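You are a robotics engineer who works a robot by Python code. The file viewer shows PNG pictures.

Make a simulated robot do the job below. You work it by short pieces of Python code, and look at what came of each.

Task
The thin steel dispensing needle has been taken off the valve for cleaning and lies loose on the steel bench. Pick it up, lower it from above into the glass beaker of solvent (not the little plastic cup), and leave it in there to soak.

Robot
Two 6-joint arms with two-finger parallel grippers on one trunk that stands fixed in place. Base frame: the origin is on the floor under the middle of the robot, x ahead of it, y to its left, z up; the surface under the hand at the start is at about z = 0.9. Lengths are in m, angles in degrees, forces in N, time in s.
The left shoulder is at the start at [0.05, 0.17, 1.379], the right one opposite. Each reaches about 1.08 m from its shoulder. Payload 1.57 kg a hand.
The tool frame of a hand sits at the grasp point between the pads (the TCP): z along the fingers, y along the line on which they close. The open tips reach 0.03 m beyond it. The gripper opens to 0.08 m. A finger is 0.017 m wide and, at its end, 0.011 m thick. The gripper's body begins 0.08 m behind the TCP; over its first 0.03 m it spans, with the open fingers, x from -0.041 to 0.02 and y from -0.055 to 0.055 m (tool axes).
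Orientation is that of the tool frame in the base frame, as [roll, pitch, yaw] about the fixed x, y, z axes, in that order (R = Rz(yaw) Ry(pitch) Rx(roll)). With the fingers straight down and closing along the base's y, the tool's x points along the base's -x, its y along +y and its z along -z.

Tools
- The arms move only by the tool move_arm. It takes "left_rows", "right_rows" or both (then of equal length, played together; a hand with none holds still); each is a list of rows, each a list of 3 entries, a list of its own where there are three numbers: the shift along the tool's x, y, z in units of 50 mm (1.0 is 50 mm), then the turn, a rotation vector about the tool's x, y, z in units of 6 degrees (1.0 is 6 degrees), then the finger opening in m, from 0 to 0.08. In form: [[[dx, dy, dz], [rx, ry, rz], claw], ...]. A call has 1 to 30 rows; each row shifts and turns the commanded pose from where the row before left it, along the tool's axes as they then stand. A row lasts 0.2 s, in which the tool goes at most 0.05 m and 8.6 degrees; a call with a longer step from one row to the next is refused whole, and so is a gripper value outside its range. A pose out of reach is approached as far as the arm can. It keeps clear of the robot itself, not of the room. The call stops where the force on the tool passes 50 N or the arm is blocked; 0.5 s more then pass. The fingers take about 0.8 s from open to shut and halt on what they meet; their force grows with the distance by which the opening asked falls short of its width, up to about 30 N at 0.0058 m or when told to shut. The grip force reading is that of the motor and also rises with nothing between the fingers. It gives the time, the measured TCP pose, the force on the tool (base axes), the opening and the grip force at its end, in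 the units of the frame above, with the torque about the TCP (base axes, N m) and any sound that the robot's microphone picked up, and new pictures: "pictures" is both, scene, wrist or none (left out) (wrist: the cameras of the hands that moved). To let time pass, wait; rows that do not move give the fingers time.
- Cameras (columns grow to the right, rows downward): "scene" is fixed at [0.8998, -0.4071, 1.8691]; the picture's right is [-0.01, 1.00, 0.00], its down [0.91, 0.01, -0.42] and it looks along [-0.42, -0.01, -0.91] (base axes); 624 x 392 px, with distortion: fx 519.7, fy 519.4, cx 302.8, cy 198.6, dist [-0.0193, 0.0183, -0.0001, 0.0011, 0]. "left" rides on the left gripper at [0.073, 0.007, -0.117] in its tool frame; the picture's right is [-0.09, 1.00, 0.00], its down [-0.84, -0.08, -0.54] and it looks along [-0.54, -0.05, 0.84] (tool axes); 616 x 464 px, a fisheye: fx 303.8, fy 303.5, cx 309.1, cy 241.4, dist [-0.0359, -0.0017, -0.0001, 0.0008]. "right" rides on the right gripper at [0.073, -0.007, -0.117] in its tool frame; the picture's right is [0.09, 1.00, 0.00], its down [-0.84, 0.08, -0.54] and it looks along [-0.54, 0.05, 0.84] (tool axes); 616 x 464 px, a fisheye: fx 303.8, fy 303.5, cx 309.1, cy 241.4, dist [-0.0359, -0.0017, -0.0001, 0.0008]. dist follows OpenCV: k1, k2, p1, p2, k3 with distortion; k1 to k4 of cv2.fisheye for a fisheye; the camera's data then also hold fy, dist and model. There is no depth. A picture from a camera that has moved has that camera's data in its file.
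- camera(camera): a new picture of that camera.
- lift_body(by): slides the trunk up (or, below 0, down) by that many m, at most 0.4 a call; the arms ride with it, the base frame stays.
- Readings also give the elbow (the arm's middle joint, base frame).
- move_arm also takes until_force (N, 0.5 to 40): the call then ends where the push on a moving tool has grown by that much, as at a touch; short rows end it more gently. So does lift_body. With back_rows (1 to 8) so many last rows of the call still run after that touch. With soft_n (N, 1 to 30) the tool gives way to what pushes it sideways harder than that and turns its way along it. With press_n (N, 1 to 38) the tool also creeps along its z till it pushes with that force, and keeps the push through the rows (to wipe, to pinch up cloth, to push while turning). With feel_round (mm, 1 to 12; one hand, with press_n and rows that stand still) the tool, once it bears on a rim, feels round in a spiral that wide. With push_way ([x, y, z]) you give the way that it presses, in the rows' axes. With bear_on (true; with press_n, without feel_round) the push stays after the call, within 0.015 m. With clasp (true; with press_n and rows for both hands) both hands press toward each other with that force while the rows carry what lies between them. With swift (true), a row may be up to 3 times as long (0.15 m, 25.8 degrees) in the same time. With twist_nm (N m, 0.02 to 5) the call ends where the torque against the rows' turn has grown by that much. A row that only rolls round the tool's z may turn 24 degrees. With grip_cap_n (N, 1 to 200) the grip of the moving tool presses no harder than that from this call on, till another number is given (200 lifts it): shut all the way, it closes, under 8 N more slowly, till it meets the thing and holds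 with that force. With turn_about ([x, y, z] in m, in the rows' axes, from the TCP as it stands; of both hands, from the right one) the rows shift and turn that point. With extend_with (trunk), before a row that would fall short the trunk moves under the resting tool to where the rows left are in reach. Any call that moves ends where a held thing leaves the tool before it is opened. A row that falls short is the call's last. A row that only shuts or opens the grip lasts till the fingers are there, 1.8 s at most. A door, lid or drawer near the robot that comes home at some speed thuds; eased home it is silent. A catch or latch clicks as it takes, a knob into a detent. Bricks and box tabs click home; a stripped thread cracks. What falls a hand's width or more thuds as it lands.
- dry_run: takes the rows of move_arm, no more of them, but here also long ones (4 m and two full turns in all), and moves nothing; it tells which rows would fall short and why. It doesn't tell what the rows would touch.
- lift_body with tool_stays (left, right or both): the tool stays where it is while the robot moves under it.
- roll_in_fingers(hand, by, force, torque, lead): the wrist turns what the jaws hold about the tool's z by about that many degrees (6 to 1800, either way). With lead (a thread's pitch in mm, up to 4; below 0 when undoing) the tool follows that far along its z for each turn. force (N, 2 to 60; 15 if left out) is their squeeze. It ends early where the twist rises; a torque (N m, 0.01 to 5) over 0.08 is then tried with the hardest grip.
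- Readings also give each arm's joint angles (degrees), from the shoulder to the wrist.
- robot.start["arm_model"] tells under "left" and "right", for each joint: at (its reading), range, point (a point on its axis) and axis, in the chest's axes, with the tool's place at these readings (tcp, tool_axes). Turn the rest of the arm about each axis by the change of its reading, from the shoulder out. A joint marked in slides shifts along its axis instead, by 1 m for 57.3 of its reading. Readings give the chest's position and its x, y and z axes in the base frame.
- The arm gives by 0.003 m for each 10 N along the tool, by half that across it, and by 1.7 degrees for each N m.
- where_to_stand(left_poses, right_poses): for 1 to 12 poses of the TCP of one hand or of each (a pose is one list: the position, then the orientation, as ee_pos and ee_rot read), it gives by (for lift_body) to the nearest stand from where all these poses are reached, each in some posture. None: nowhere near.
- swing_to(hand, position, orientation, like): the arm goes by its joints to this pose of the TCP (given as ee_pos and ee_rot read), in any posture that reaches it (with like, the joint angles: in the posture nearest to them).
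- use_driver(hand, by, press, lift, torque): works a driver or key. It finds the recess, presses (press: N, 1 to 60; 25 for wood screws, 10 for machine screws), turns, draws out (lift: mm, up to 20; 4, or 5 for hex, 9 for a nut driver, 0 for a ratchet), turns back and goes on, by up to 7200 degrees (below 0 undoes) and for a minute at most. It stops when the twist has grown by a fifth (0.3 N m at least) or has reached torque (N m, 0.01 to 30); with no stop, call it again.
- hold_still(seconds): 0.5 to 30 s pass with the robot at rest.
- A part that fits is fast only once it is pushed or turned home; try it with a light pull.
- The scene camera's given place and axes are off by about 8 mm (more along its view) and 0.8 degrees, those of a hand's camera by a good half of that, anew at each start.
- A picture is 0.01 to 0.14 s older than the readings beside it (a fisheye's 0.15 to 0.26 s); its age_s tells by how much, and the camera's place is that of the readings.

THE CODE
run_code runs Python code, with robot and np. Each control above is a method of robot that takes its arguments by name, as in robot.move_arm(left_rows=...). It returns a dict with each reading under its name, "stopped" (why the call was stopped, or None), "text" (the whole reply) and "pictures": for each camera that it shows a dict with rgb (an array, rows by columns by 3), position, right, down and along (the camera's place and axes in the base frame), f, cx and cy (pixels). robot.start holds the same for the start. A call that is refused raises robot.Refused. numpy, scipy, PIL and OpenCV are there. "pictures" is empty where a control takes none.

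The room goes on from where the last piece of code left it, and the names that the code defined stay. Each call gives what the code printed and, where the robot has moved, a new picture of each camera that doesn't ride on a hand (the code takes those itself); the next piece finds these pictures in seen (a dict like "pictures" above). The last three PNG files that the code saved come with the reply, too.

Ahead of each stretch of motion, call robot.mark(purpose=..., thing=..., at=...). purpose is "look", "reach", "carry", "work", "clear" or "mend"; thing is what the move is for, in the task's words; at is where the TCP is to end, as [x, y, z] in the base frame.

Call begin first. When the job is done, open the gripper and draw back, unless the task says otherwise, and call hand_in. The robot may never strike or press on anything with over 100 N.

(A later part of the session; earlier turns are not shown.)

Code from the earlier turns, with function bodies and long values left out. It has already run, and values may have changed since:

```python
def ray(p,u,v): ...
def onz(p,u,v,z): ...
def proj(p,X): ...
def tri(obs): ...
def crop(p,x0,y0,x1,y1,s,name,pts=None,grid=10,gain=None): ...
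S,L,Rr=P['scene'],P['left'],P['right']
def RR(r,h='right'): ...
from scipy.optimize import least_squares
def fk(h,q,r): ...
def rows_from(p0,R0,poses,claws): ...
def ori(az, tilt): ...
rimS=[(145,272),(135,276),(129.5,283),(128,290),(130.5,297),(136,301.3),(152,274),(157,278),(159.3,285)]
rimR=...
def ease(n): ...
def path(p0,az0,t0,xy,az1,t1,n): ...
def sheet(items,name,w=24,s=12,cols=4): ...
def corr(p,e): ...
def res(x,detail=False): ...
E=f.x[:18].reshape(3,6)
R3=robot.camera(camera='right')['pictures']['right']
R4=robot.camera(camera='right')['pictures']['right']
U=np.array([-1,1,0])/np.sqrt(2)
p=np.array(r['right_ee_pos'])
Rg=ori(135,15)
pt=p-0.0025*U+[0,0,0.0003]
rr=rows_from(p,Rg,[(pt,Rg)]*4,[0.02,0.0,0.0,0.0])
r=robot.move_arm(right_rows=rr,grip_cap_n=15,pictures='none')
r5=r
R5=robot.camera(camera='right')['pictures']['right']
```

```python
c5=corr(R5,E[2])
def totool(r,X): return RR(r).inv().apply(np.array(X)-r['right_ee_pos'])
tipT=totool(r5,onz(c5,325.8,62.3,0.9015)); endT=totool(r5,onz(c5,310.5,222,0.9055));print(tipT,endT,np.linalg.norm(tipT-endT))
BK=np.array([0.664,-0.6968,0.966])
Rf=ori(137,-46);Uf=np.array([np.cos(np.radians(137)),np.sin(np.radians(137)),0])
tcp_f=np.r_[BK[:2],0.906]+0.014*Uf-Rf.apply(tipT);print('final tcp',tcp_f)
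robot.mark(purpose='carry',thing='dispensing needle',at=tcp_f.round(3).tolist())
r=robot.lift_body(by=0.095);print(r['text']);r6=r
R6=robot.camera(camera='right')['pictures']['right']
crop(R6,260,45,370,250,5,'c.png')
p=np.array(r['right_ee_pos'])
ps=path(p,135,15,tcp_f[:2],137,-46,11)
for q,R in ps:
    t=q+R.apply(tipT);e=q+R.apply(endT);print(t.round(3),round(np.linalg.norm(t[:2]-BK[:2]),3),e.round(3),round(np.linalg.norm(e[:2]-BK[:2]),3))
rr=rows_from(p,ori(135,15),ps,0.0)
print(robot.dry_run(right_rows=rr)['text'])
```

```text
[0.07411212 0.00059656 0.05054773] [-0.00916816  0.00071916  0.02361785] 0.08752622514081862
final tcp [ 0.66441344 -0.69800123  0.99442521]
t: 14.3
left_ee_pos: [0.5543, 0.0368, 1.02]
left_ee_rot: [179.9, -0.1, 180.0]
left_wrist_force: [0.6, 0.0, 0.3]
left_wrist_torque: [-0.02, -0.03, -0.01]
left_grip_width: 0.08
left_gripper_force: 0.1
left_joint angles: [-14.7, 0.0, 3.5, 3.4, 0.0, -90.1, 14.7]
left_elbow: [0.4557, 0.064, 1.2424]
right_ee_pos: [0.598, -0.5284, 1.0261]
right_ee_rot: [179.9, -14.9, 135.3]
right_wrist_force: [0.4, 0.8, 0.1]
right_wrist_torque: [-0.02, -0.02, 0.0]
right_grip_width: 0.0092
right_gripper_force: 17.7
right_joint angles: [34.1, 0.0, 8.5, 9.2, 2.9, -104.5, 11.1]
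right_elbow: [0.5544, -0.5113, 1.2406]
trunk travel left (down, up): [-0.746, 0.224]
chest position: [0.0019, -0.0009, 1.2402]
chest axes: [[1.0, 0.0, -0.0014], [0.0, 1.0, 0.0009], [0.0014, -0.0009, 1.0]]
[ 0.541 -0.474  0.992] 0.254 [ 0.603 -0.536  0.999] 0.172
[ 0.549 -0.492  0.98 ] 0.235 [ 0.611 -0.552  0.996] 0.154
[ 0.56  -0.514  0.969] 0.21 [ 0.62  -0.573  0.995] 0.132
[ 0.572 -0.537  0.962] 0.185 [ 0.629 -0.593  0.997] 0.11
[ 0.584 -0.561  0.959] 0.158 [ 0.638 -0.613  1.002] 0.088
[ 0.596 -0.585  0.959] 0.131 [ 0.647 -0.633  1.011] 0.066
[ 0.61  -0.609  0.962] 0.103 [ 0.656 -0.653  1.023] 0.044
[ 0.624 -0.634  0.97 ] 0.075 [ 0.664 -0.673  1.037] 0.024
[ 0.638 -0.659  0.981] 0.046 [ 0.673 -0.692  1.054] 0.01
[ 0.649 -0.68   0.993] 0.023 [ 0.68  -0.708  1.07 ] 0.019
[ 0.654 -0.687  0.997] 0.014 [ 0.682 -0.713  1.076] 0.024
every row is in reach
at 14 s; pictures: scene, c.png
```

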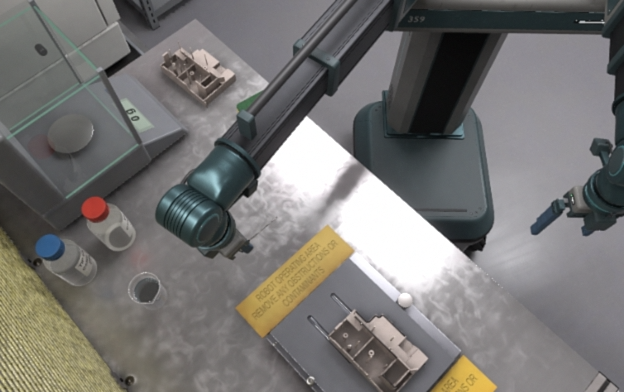

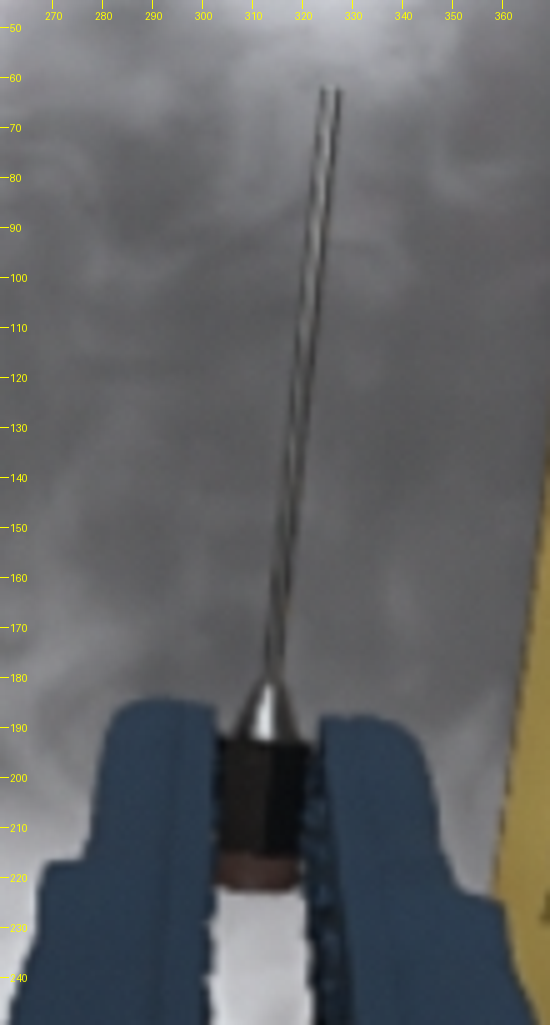

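```python
r=robot.move_arm(right_rows=rr,pictures='none');print(r['text']);r7=r
R7=robot.camera(camera='right')['pictures']['right'];S7=robot.camera(camera='scene')['pictures']['scene'];L7=robot.camera(camera='left')['pictures']['left']
th=np.linspace(0,2*np.pi,24,endpoint=False)
def circ(c,rad,z): return np.stack([c[0]+rad*np.cos(th),c[1]+rad*np.sin(th),z+0*th],1)
c7=corr(R7,E[2])
crop(R7,0,0,616,464,2,'a.png',grid=50)
crop(R7,250,0,400,110,8,'b.png',pts=proj(c7,circ(BK,.027,.966)))
tp=RR(r).apply(tipT)+r['right_ee_pos'];print(tp)
crop(S7,90,230,200,320,10,'c.png',pts=proj(corr(S7,E[0]),tp))
```

```text
t: 17.1
left_ee_pos: [0.5538, 0.0368, 1.0202]
left_ee_rot: [179.9, -0.1, 180.0]
left_wrist_force: [-0.2, -0.3, 0.2]
left_wrist_torque: [-0.02, -0.04, 0.0]
left_grip_width: 0.08
left_gripper_force: 0.0
left_joint angles: [-14.7, 0.0, 3.5, 3.4, 0.0, -90.1, 14.7]
left_elbow: [0.4557, 0.064, 1.2424]
right_ee_pos: [0.6646, -0.6974, 1.0863]
right_ee_rot: [-179.9, 46.1, 137.2]
right_wrist_force: [0.9, -0.2, -0.1]
right_wrist_torque: [0.02, 0.0, 0.01]
right_grip_width: 0.0092
right_gripper_force: 17.6
right_joint angles: [40.1, 0.0, 6.8, 7.5, -3.0, -43.9, 4.1]
right_elbow: [0.4712, -0.5233, 1.2412]
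right joints allow a turn about the tool's z of: [160.0, -170.0]
trunk travel left (down, up): [-0.746, 0.224]
chest position: [0.0016, -0.0009, 1.2403]
chest axes: [[1.0, 0.0, -0.0011], [0.0, 1.0, 0.0009], [0.0011, -0.0009, 1.0]]
[ 0.65396397 -0.68685812  0.99784787]
at 17 s; pictures: scene, a.png, b.png, c.png
```

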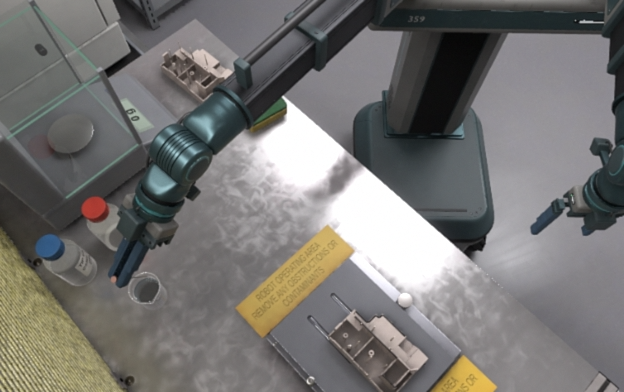

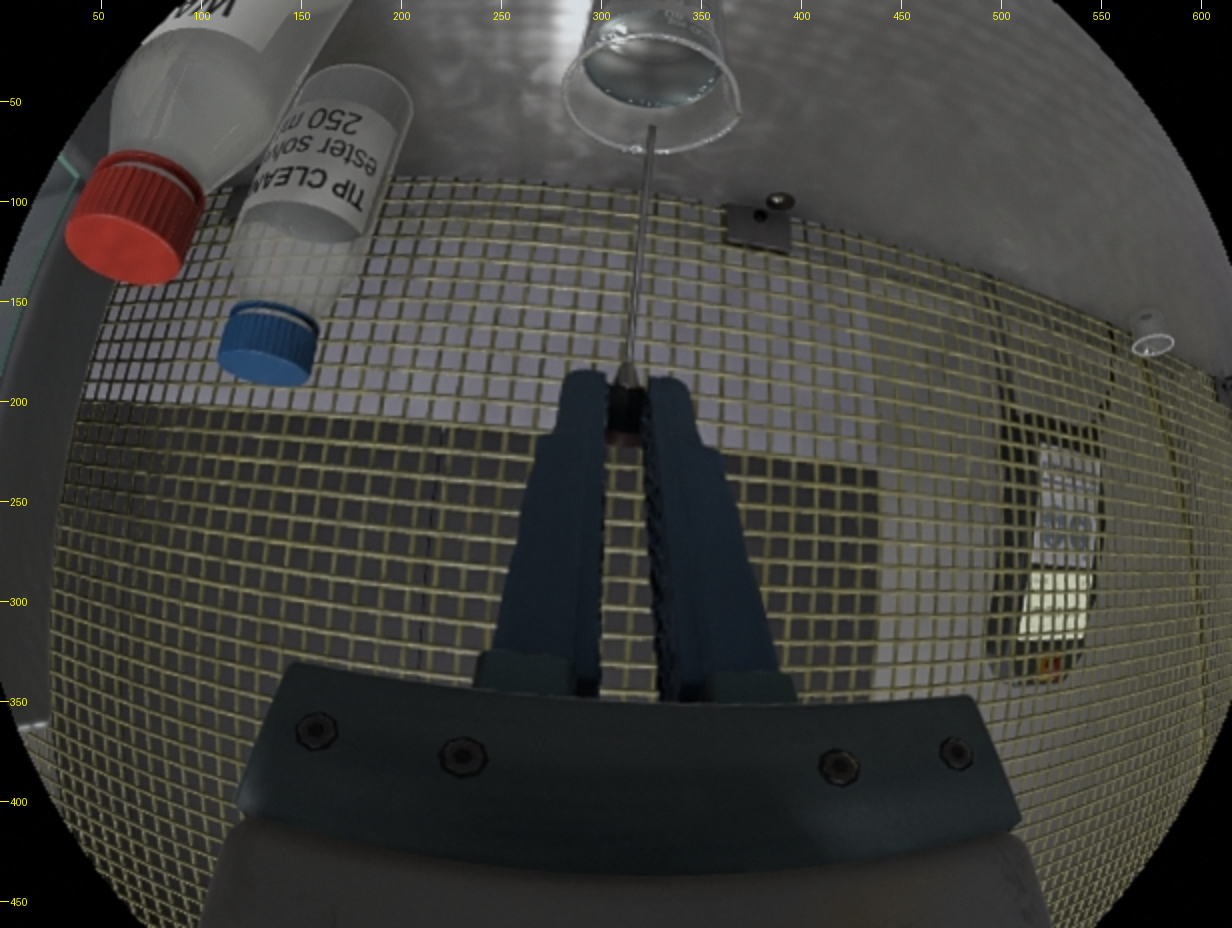

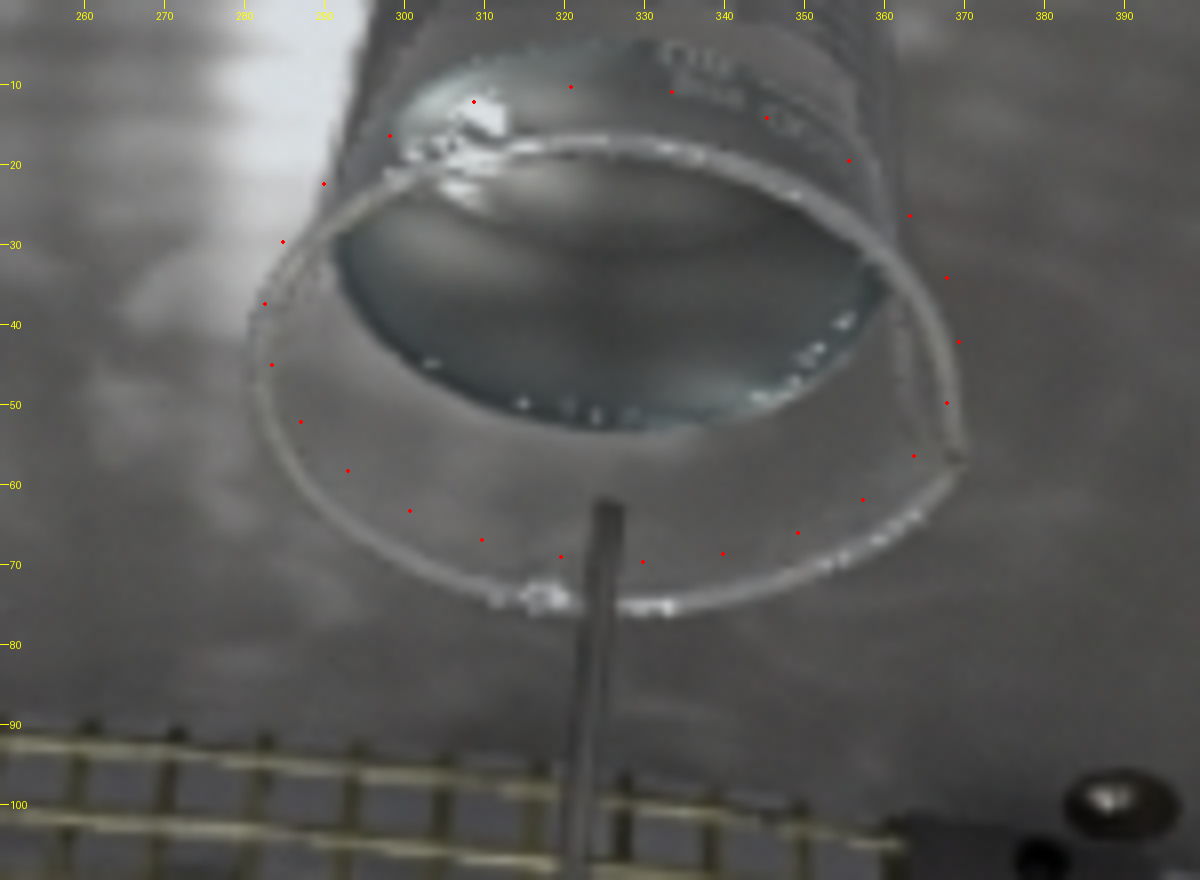

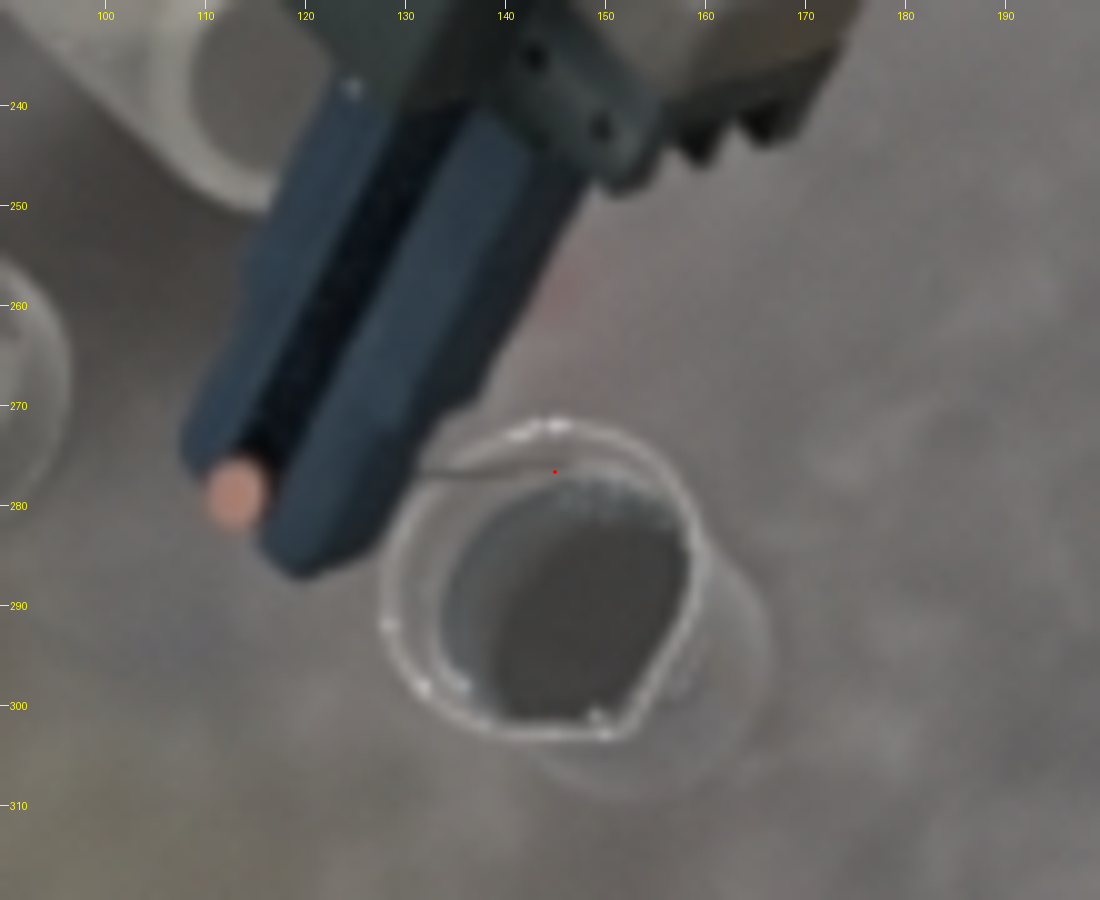

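```python
rim7=[(325,17.2),(337,19),(349,23.7),(360,31.5),(312,18.3),(297,23.5),(288,30.5),(282,40),(282.3,50),(287.5,61),(297,68.7),(311,74),(332,75.3),(345,73)]
def fitrim(sets):
    def g(b):
        o=[]
        for c,pts,w in sets:
            Y=np.array([onz(c,*a,b[2])[:2] for a in pts]); o+=list((np.linalg.norm(Y-b[:2],axis=1)-b[3])/w)
        return o
    f=least_squares(g,[.664,-.697,.968,.027],x_scale=1e-3);return f.x,np.abs(f.fun).max()
print(fitrim([(c7,rim7,.0005),(corr(S,E[0]),rimS,.001)]))
print(fitrim([(c7,rim7,.0005),(corr(S,E[0]),rimS,.001),(corr(Rr,E[2]),rimR,.002)]))
r=robot.lift_body(by=-0.07);print(r['text']);r8=r
R8=robot.camera(camera='right')['pictures']['right'];S8=robot.camera(camera='scene')['pictures']['scene']
c8=corr(R8,E[2])
crop(R8,240,0,400,220,5,'b.png',pts=proj(c8,circ(BK,.0265,.970)))
crop(S8,100,240,190,320,11,'c.png')
```

```text
(array([ 0.66404574, -0.69720621,  0.97252199,  0.0263759 ]), np.float64(3.038802402067598))
(array([ 0.66406164, -0.69741557,  0.97208779,  0.02641629]), np.float64(3.0936301087456686))
t: 18.5
left_ee_pos: [0.5529, 0.0373, 0.9495]
left_ee_rot: [179.9, -0.1, 180.0]
left_wrist_force: [-0.5, 0.5, -1.4]
left_wrist_torque: [0.0, 0.02, 0.0]
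left_grip_width: 0.08
left_gripper_force: 0.1
left_joint angles: [-14.6, 0.0, 3.5, 3.4, 0.0, -90.1, 14.7]
left_elbow: [0.4533, 0.066, 1.1726]
right_ee_pos: [0.6665, -0.6963, 1.0172]
right_ee_rot: [-179.9, 46.1, 137.2]
right_wrist_force: [-0.2, 0.8, 0.1]
right_wrist_torque: [0.03, 0.0, 0.0]
right_grip_width: 0.0092
right_gripper_force: 17.9
right_joint angles: [40.0, 0.0, 6.8, 7.5, -3.1, -43.9, 4.2]
right_elbow: [0.4708, -0.5241, 1.1728]
trunk travel left (down, up): [-0.676, 0.294]
chest position: [0.0011, -0.0015, 1.1707]
chest axes: [[1.0, 0.0, -0.001], [0.0, 1.0, 0.0008], [0.001, -0.0008, 1.0]]
at 18 s; pictures: scene, b.png, c.png
```

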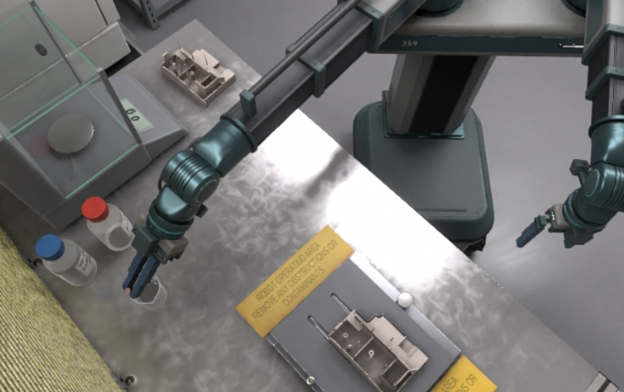

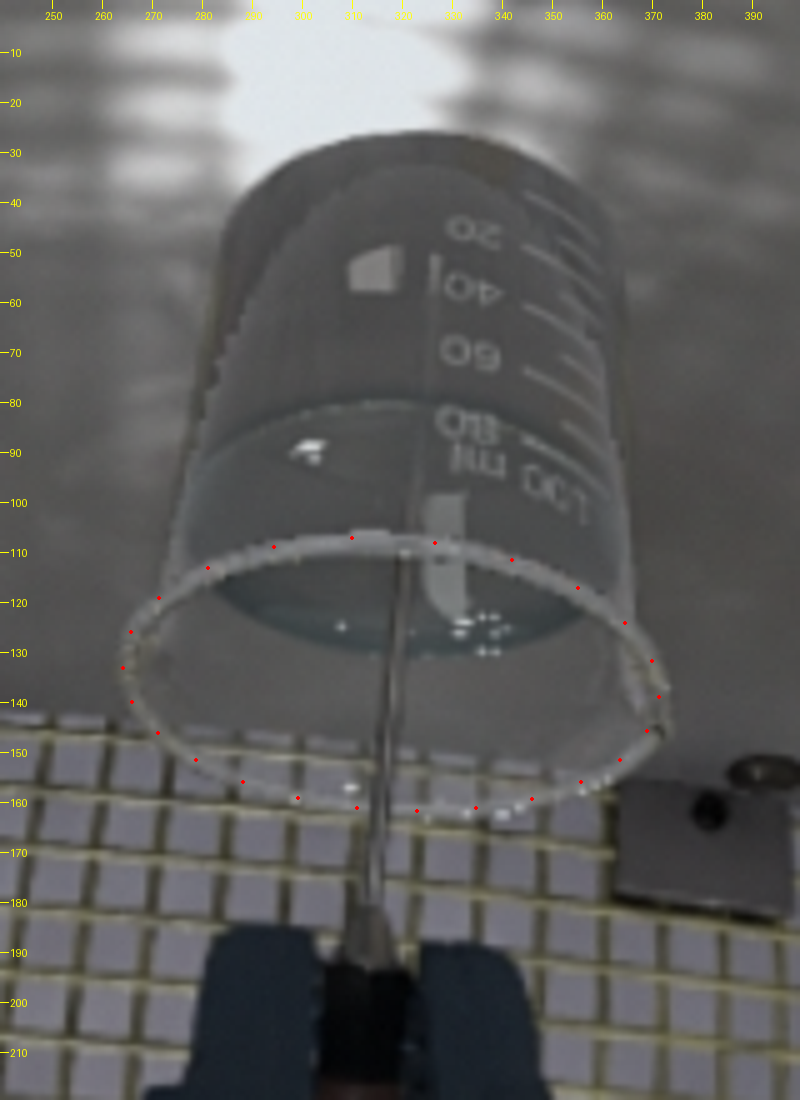

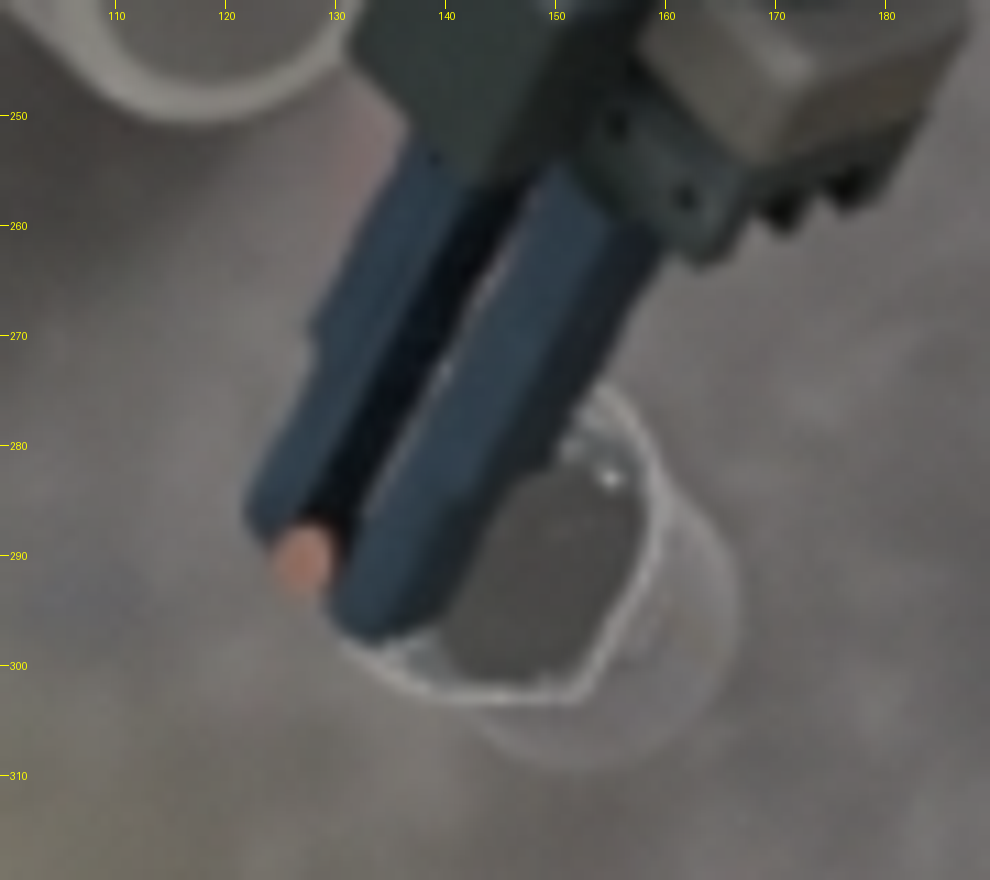

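```python
p=np.array(r['right_ee_pos']);Yf=Rf.apply([0,1,0])
sh=0.004*Uf-0.0007*Yf
robot.mark(purpose='carry',thing='dispensing needle',at=[0.662,-0.6946,0.995])
r=robot.move_arm(right_rows=rows_from(p,Rf,[(p+sh,Rf)],0.0),pictures='none');print(r['right_ee_pos'])
r=robot.lift_body(by=-0.022,until_force=2.0);print(r['text']);r9=r
print(RR(r).apply(tipT)+r['right_ee_pos'])
R9=robot.camera(camera='right')['pictures']['right'];S9=robot.camera(camera='scene')['pictures']['scene']
crop(R9,240,20,400,240,5,'b.png',pts=proj(corr(R9,E[2]),circ(BK,.0265,.970)))
crop(S9,100,240,190,320,11,'c.png')
```

```text
[0.6629, -0.6949, 1.0164]
t: 21.3
left_ee_pos: [0.5539, 0.0379, 0.9264]
left_ee_rot: [179.9, -0.1, 180.0]
left_wrist_force: [1.1, -0.1, -0.6]
left_wrist_torque: [-0.04, -0.01, -0.01]
left_grip_width: 0.08
left_gripper_force: 0.0
left_joint angles: [-14.7, 0.0, 3.5, 3.4, 0.0, -90.1, 14.7]
left_elbow: [0.4581, 0.0661, 1.1483]
right_ee_pos: [0.6613, -0.6941, 0.9938]
right_ee_rot: [-179.9, 46.0, 137.3]
right_wrist_force: [0.5, -0.1, 0.7]
right_wrist_torque: [0.02, 0.0, -0.01]
right_grip_width: 0.0092
right_gripper_force: 17.7
right_joint angles: [40.0, 0.0, 6.7, 7.4, -3.1, -43.9, 4.2]
right_elbow: [0.4686, -0.5193, 1.1489]
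trunk travel left (down, up): [-0.654, 0.316]
chest position: [0.0009, -0.0014, 1.1467]
chest axes: [[1.0, 0.0, -0.0011], [0.0, 1.0, 0.0009], [0.0011, -0.0009, 1.0]]
[ 0.65053215 -0.68347202  0.90537412]
at 21 s; pictures: scene, b.png, c.png
```

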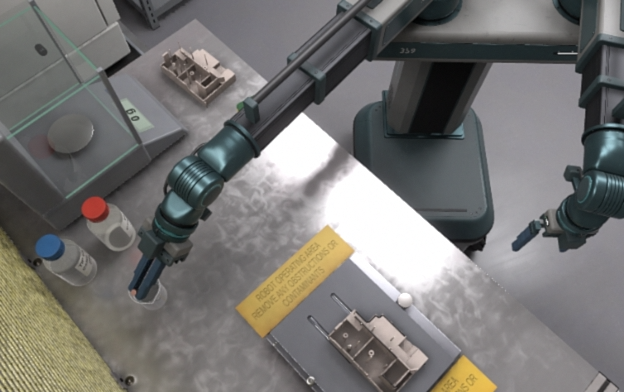

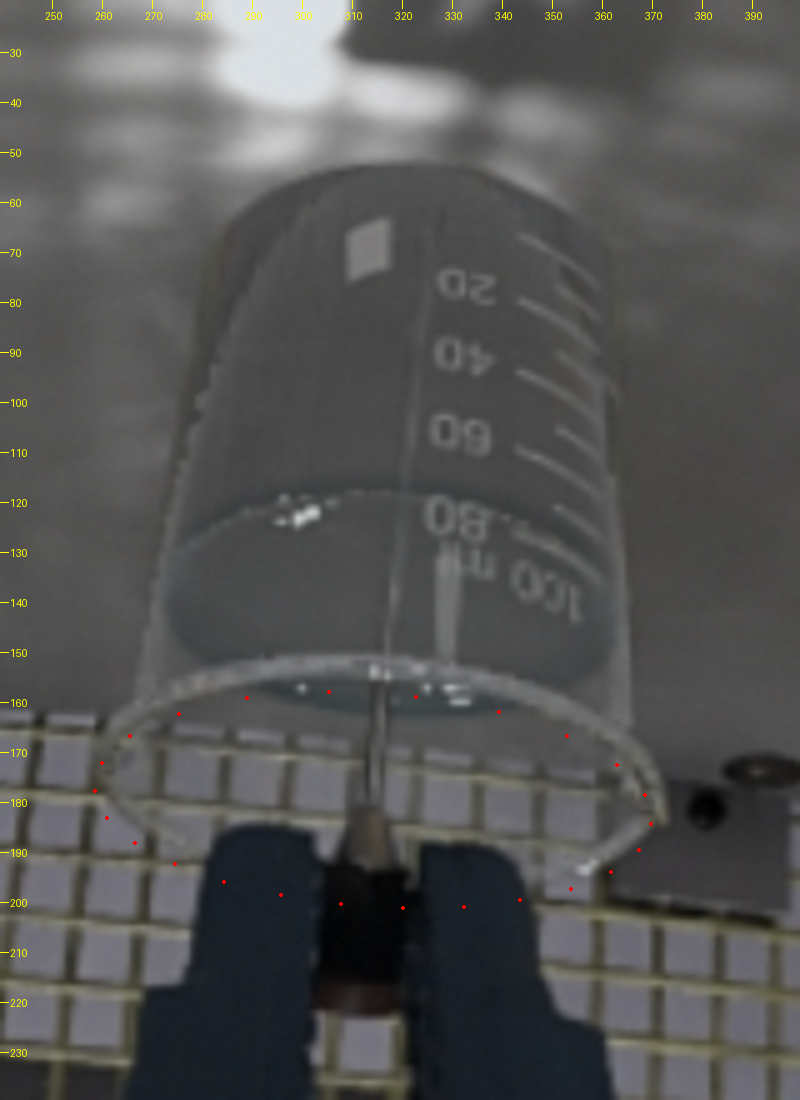

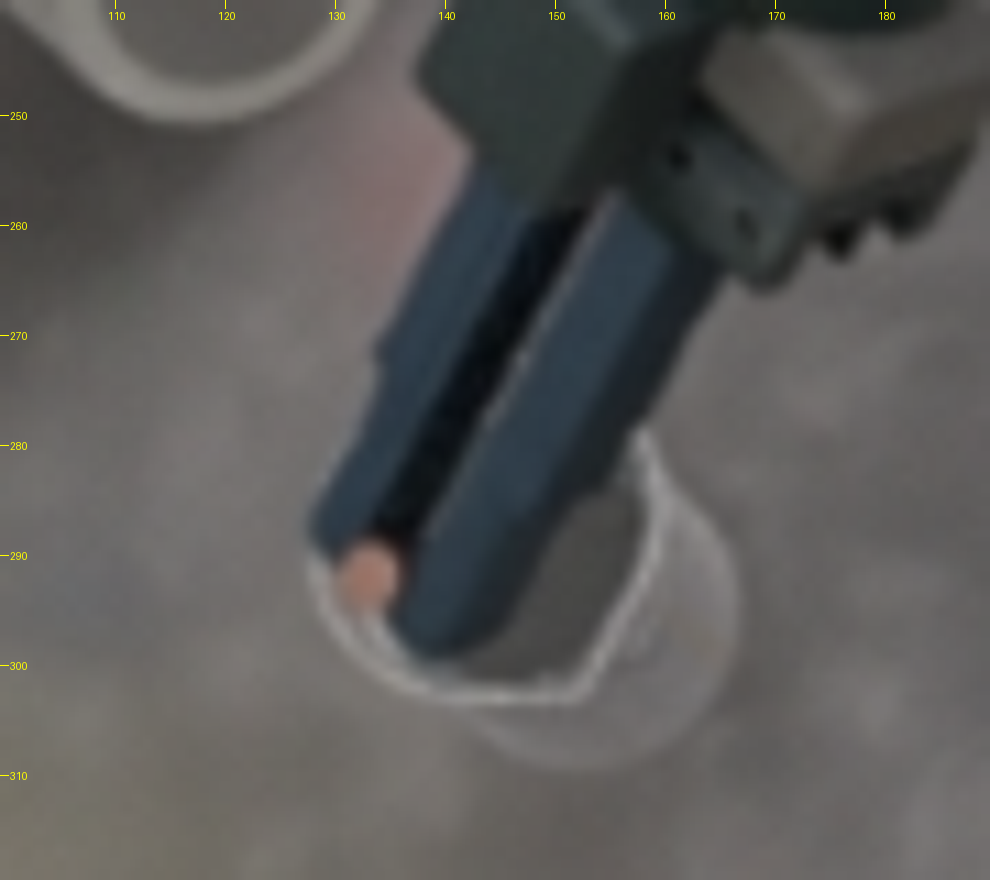

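```python
robot.mark(purpose='clear',thing='dispensing needle',at=[0.662,-0.6946,0.995])
r=robot.move_arm(right_rows=[[[0,0,0],[0,0,0],0.016]]*2,pictures='none');print(r['text'])
R10=robot.camera(camera='right')['pictures']['right'];S10=robot.camera(camera='scene')['pictures']['scene']
crop(R10,240,20,400,240,5,'b.png')
crop(S10,100,240,190,320,11,'c.png')
```

```text
t: 22.3
left_ee_pos: [0.5539, 0.038, 0.9266]
left_ee_rot: [179.9, -0.1, 180.0]
left_wrist_force: [-0.6, 1.5, -0.3]
left_mean force: [-0.24, -0.06, -0.2]
left_wrist_torque: [0.0, -0.02, 0.02]
left_grip_width: 0.08
left_gripper_force: 0.1
left_joint angles: [-14.7, 0.0, 3.5, 3.4, 0.0, -90.1, 14.7]
left_elbow: [0.4581, 0.0661, 1.1483]
right_ee_pos: [0.6629, -0.6957, 0.9935]
right_ee_rot: [-179.9, 46.0, 137.3]
right_wrist_force: [0.1, -0.1, 0.1]
right_mean force: [0.02, 0.09, -0.03]
right_wrist_torque: [0.01, -0.01, 0.02]
right_grip_width: 0.0164
right_gripper_force: 0.2
right_joint angles: [40.1, 0.0, 6.8, 7.4, -3.0, -43.9, 4.1]
right_elbow: [0.467, -0.5213, 1.1497]
right joints allow a turn about the tool's z of: [160.0, -170.0]
trunk travel left (down, up): [-0.654, 0.316]
chest position: [0.0009, -0.0014, 1.1469]
chest axes: [[1.0, 0.0, -0.0011], [0.0, 1.0, 0.0009], [0.0011, -0.0009, 1.0]]
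at 22 s; pictures: scene, b.png, c.png
```

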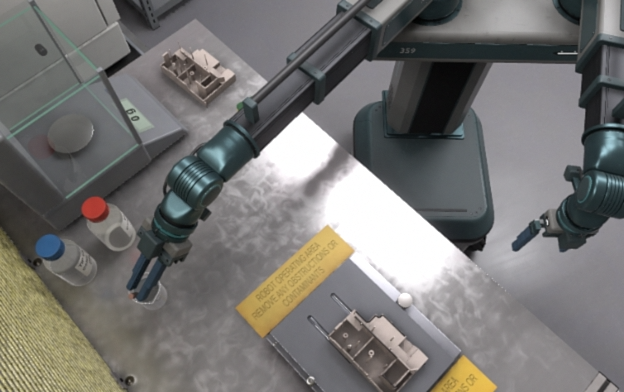

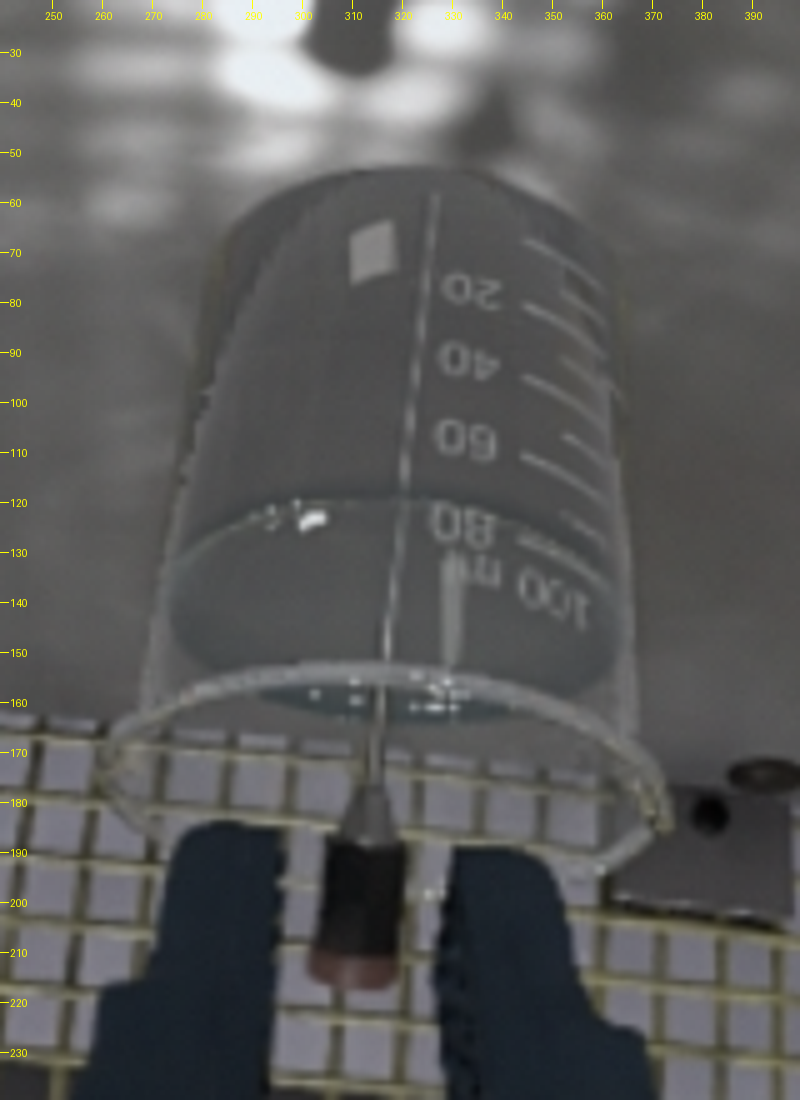

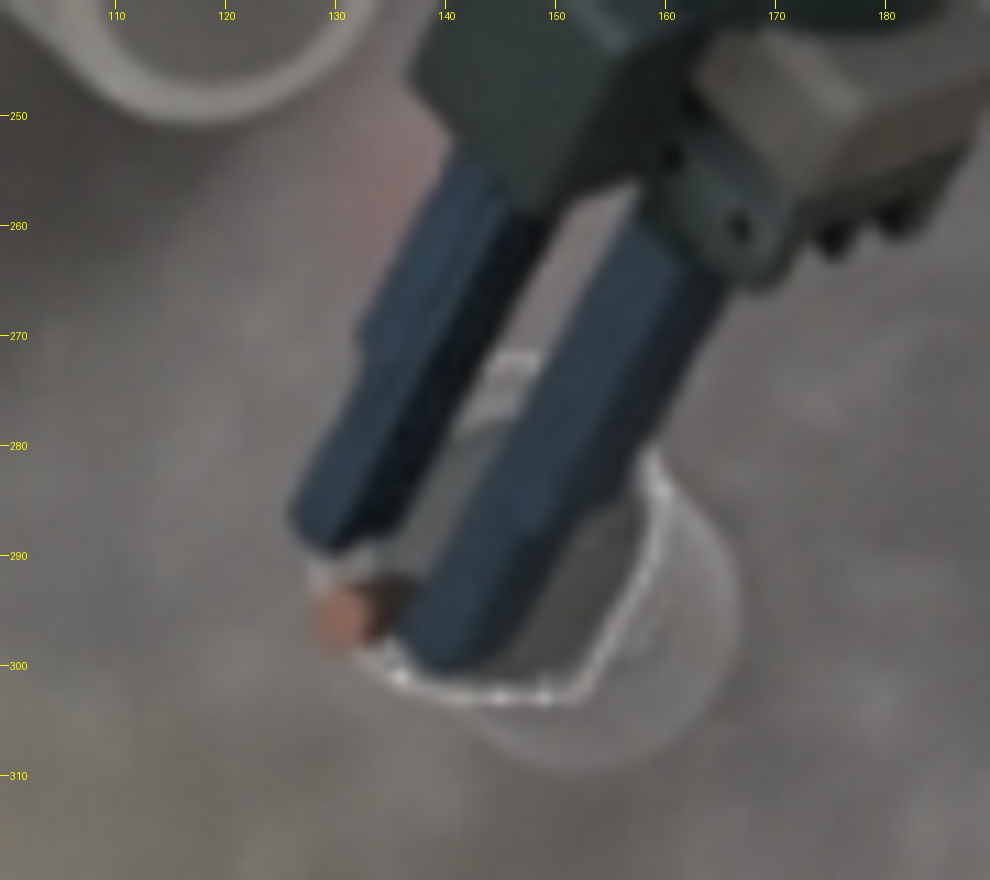

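```python
p=np.array(r['right_ee_pos'])
robot.mark(purpose='clear',thing='dispensing needle',at=(p+[0,0,0.08]+0.1*Uf).round(3).tolist())
r=robot.lift_body(by=0.08);print(r['stopped'])
p=np.array(r['right_ee_pos'])
r=robot.move_arm(right_rows=rows_from(p,Rf,[(p+0.1*Uf*s,Rf) for s in ease(5)],0.08),pictures='none');print(r['text'])
R11=robot.camera(camera='right')['pictures']['right'];S11=robot.camera(camera='scene')['pictures']['scene']
crop(R11,0,0,616,464,2,'a.png',grid=50)
crop(R11,260,40,380,180,7,'b.png')
crop(S11,115,260,180,320,14,'c.png')
```

```text
None
t: 25.1
left_ee_pos: [0.5541, 0.038, 1.0079]
left_ee_rot: [179.9, -0.1, 180.0]
left_wrist_force: [0.8, 0.9, 0.0]
left_wrist_torque: [-0.01, -0.02, 0.0]
left_grip_width: 0.08
left_gripper_force: 0.1
left_joint angles: [-14.7, 0.0, 3.5, 3.4, 0.0, -90.1, 14.7]
left_elbow: [0.4575, 0.0655, 1.2297]
right_ee_pos: [0.5877, -0.6267, 1.0739]
right_ee_rot: [179.7, 46.1, 137.0]
right_wrist_force: [-0.3, -0.3, 0.7]
right_wrist_torque: [0.0, -0.01, 0.0]
right_grip_width: 0.0798
right_gripper_force: 0.0
right_joint angles: [39.6, 0.0, 3.9, 4.5, -3.2, -43.9, 4.7]
right_elbow: [0.3931, -0.451, 1.2273]
right joints allow a turn about the tool's z of: [160.0, -170.0]
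trunk travel left (down, up): [-0.734, 0.236]
chest position: [0.0011, -0.0021, 1.2276]
chest axes: [[1.0, 0.0, -0.001], [0.0, 1.0, 0.0008], [0.001, -0.0008, 1.0]]
at 25 s; pictures: scene, a.png, b.png, c.png
```

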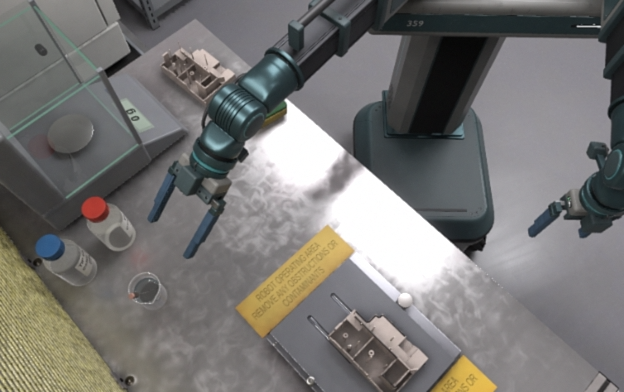

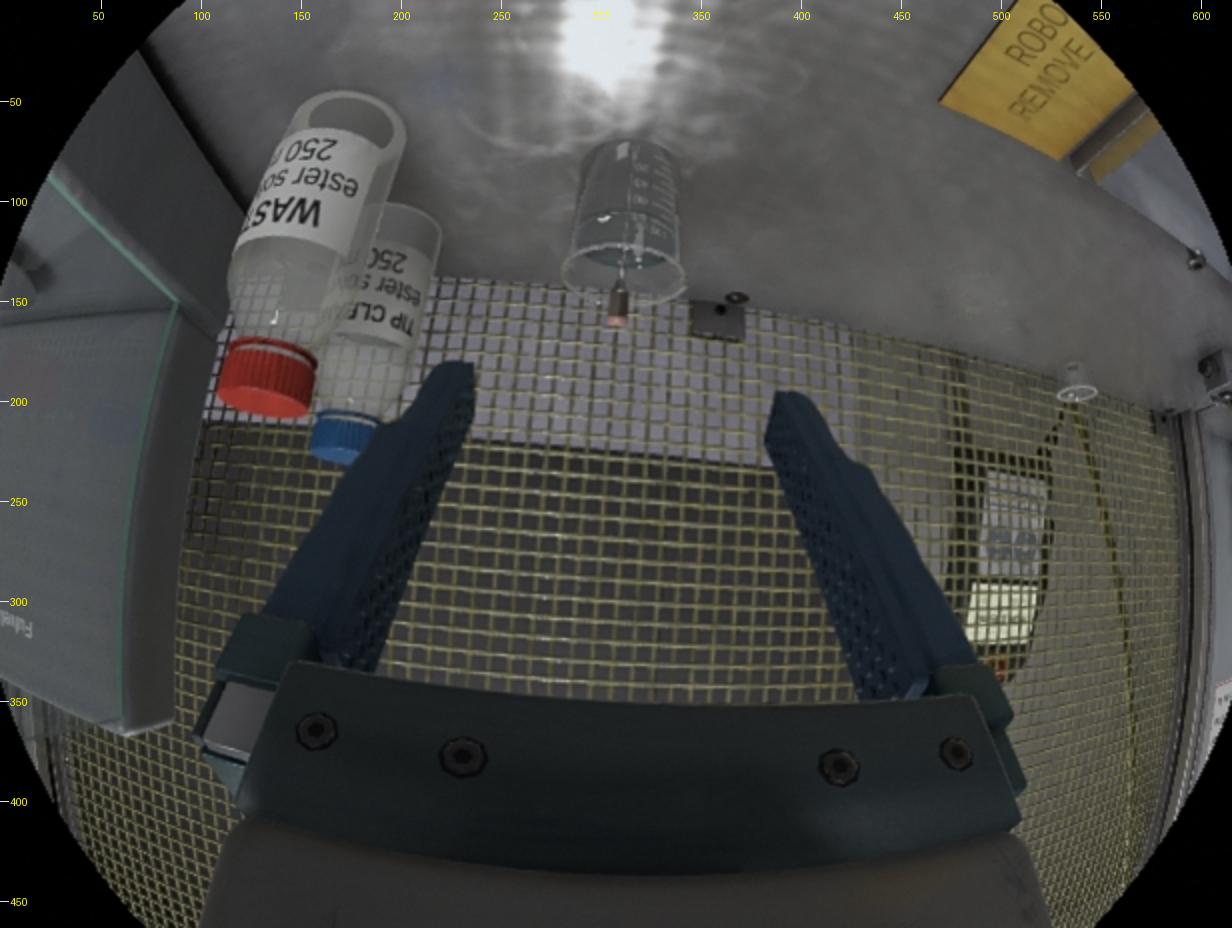

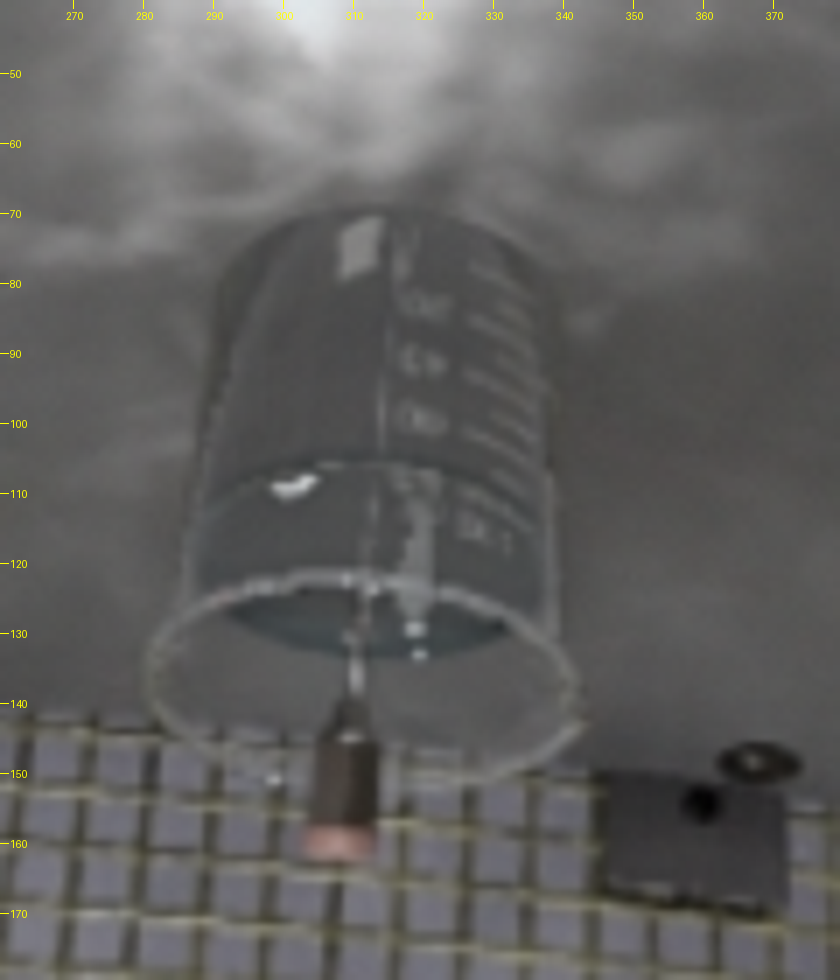

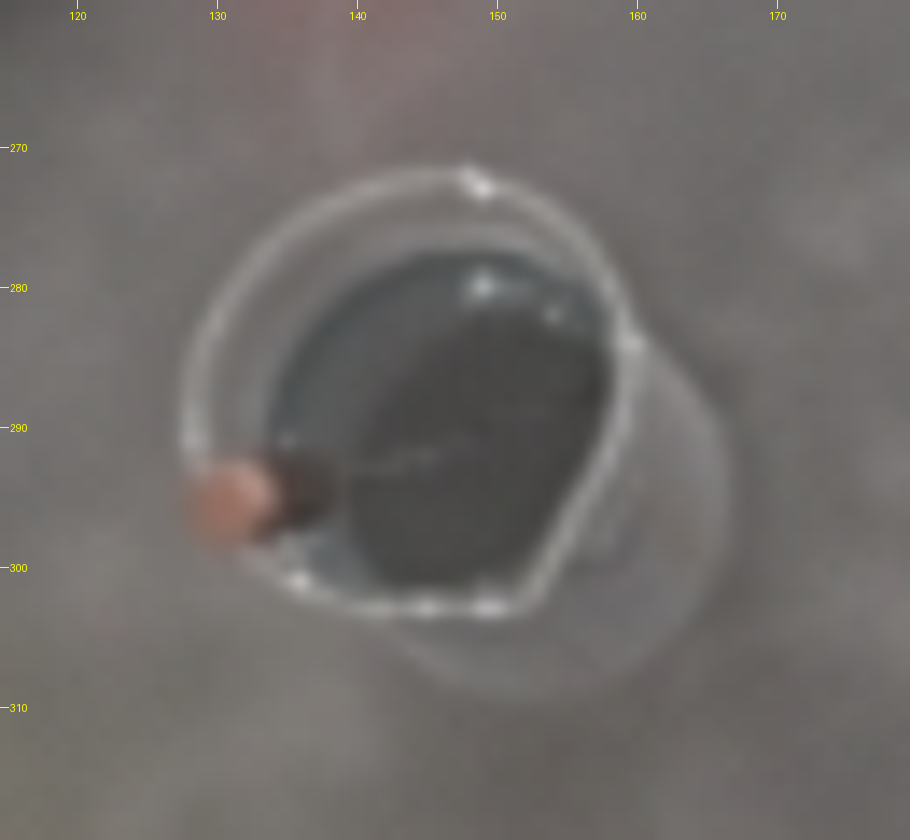

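Request:
hand_in()

```text
Handed in.
```

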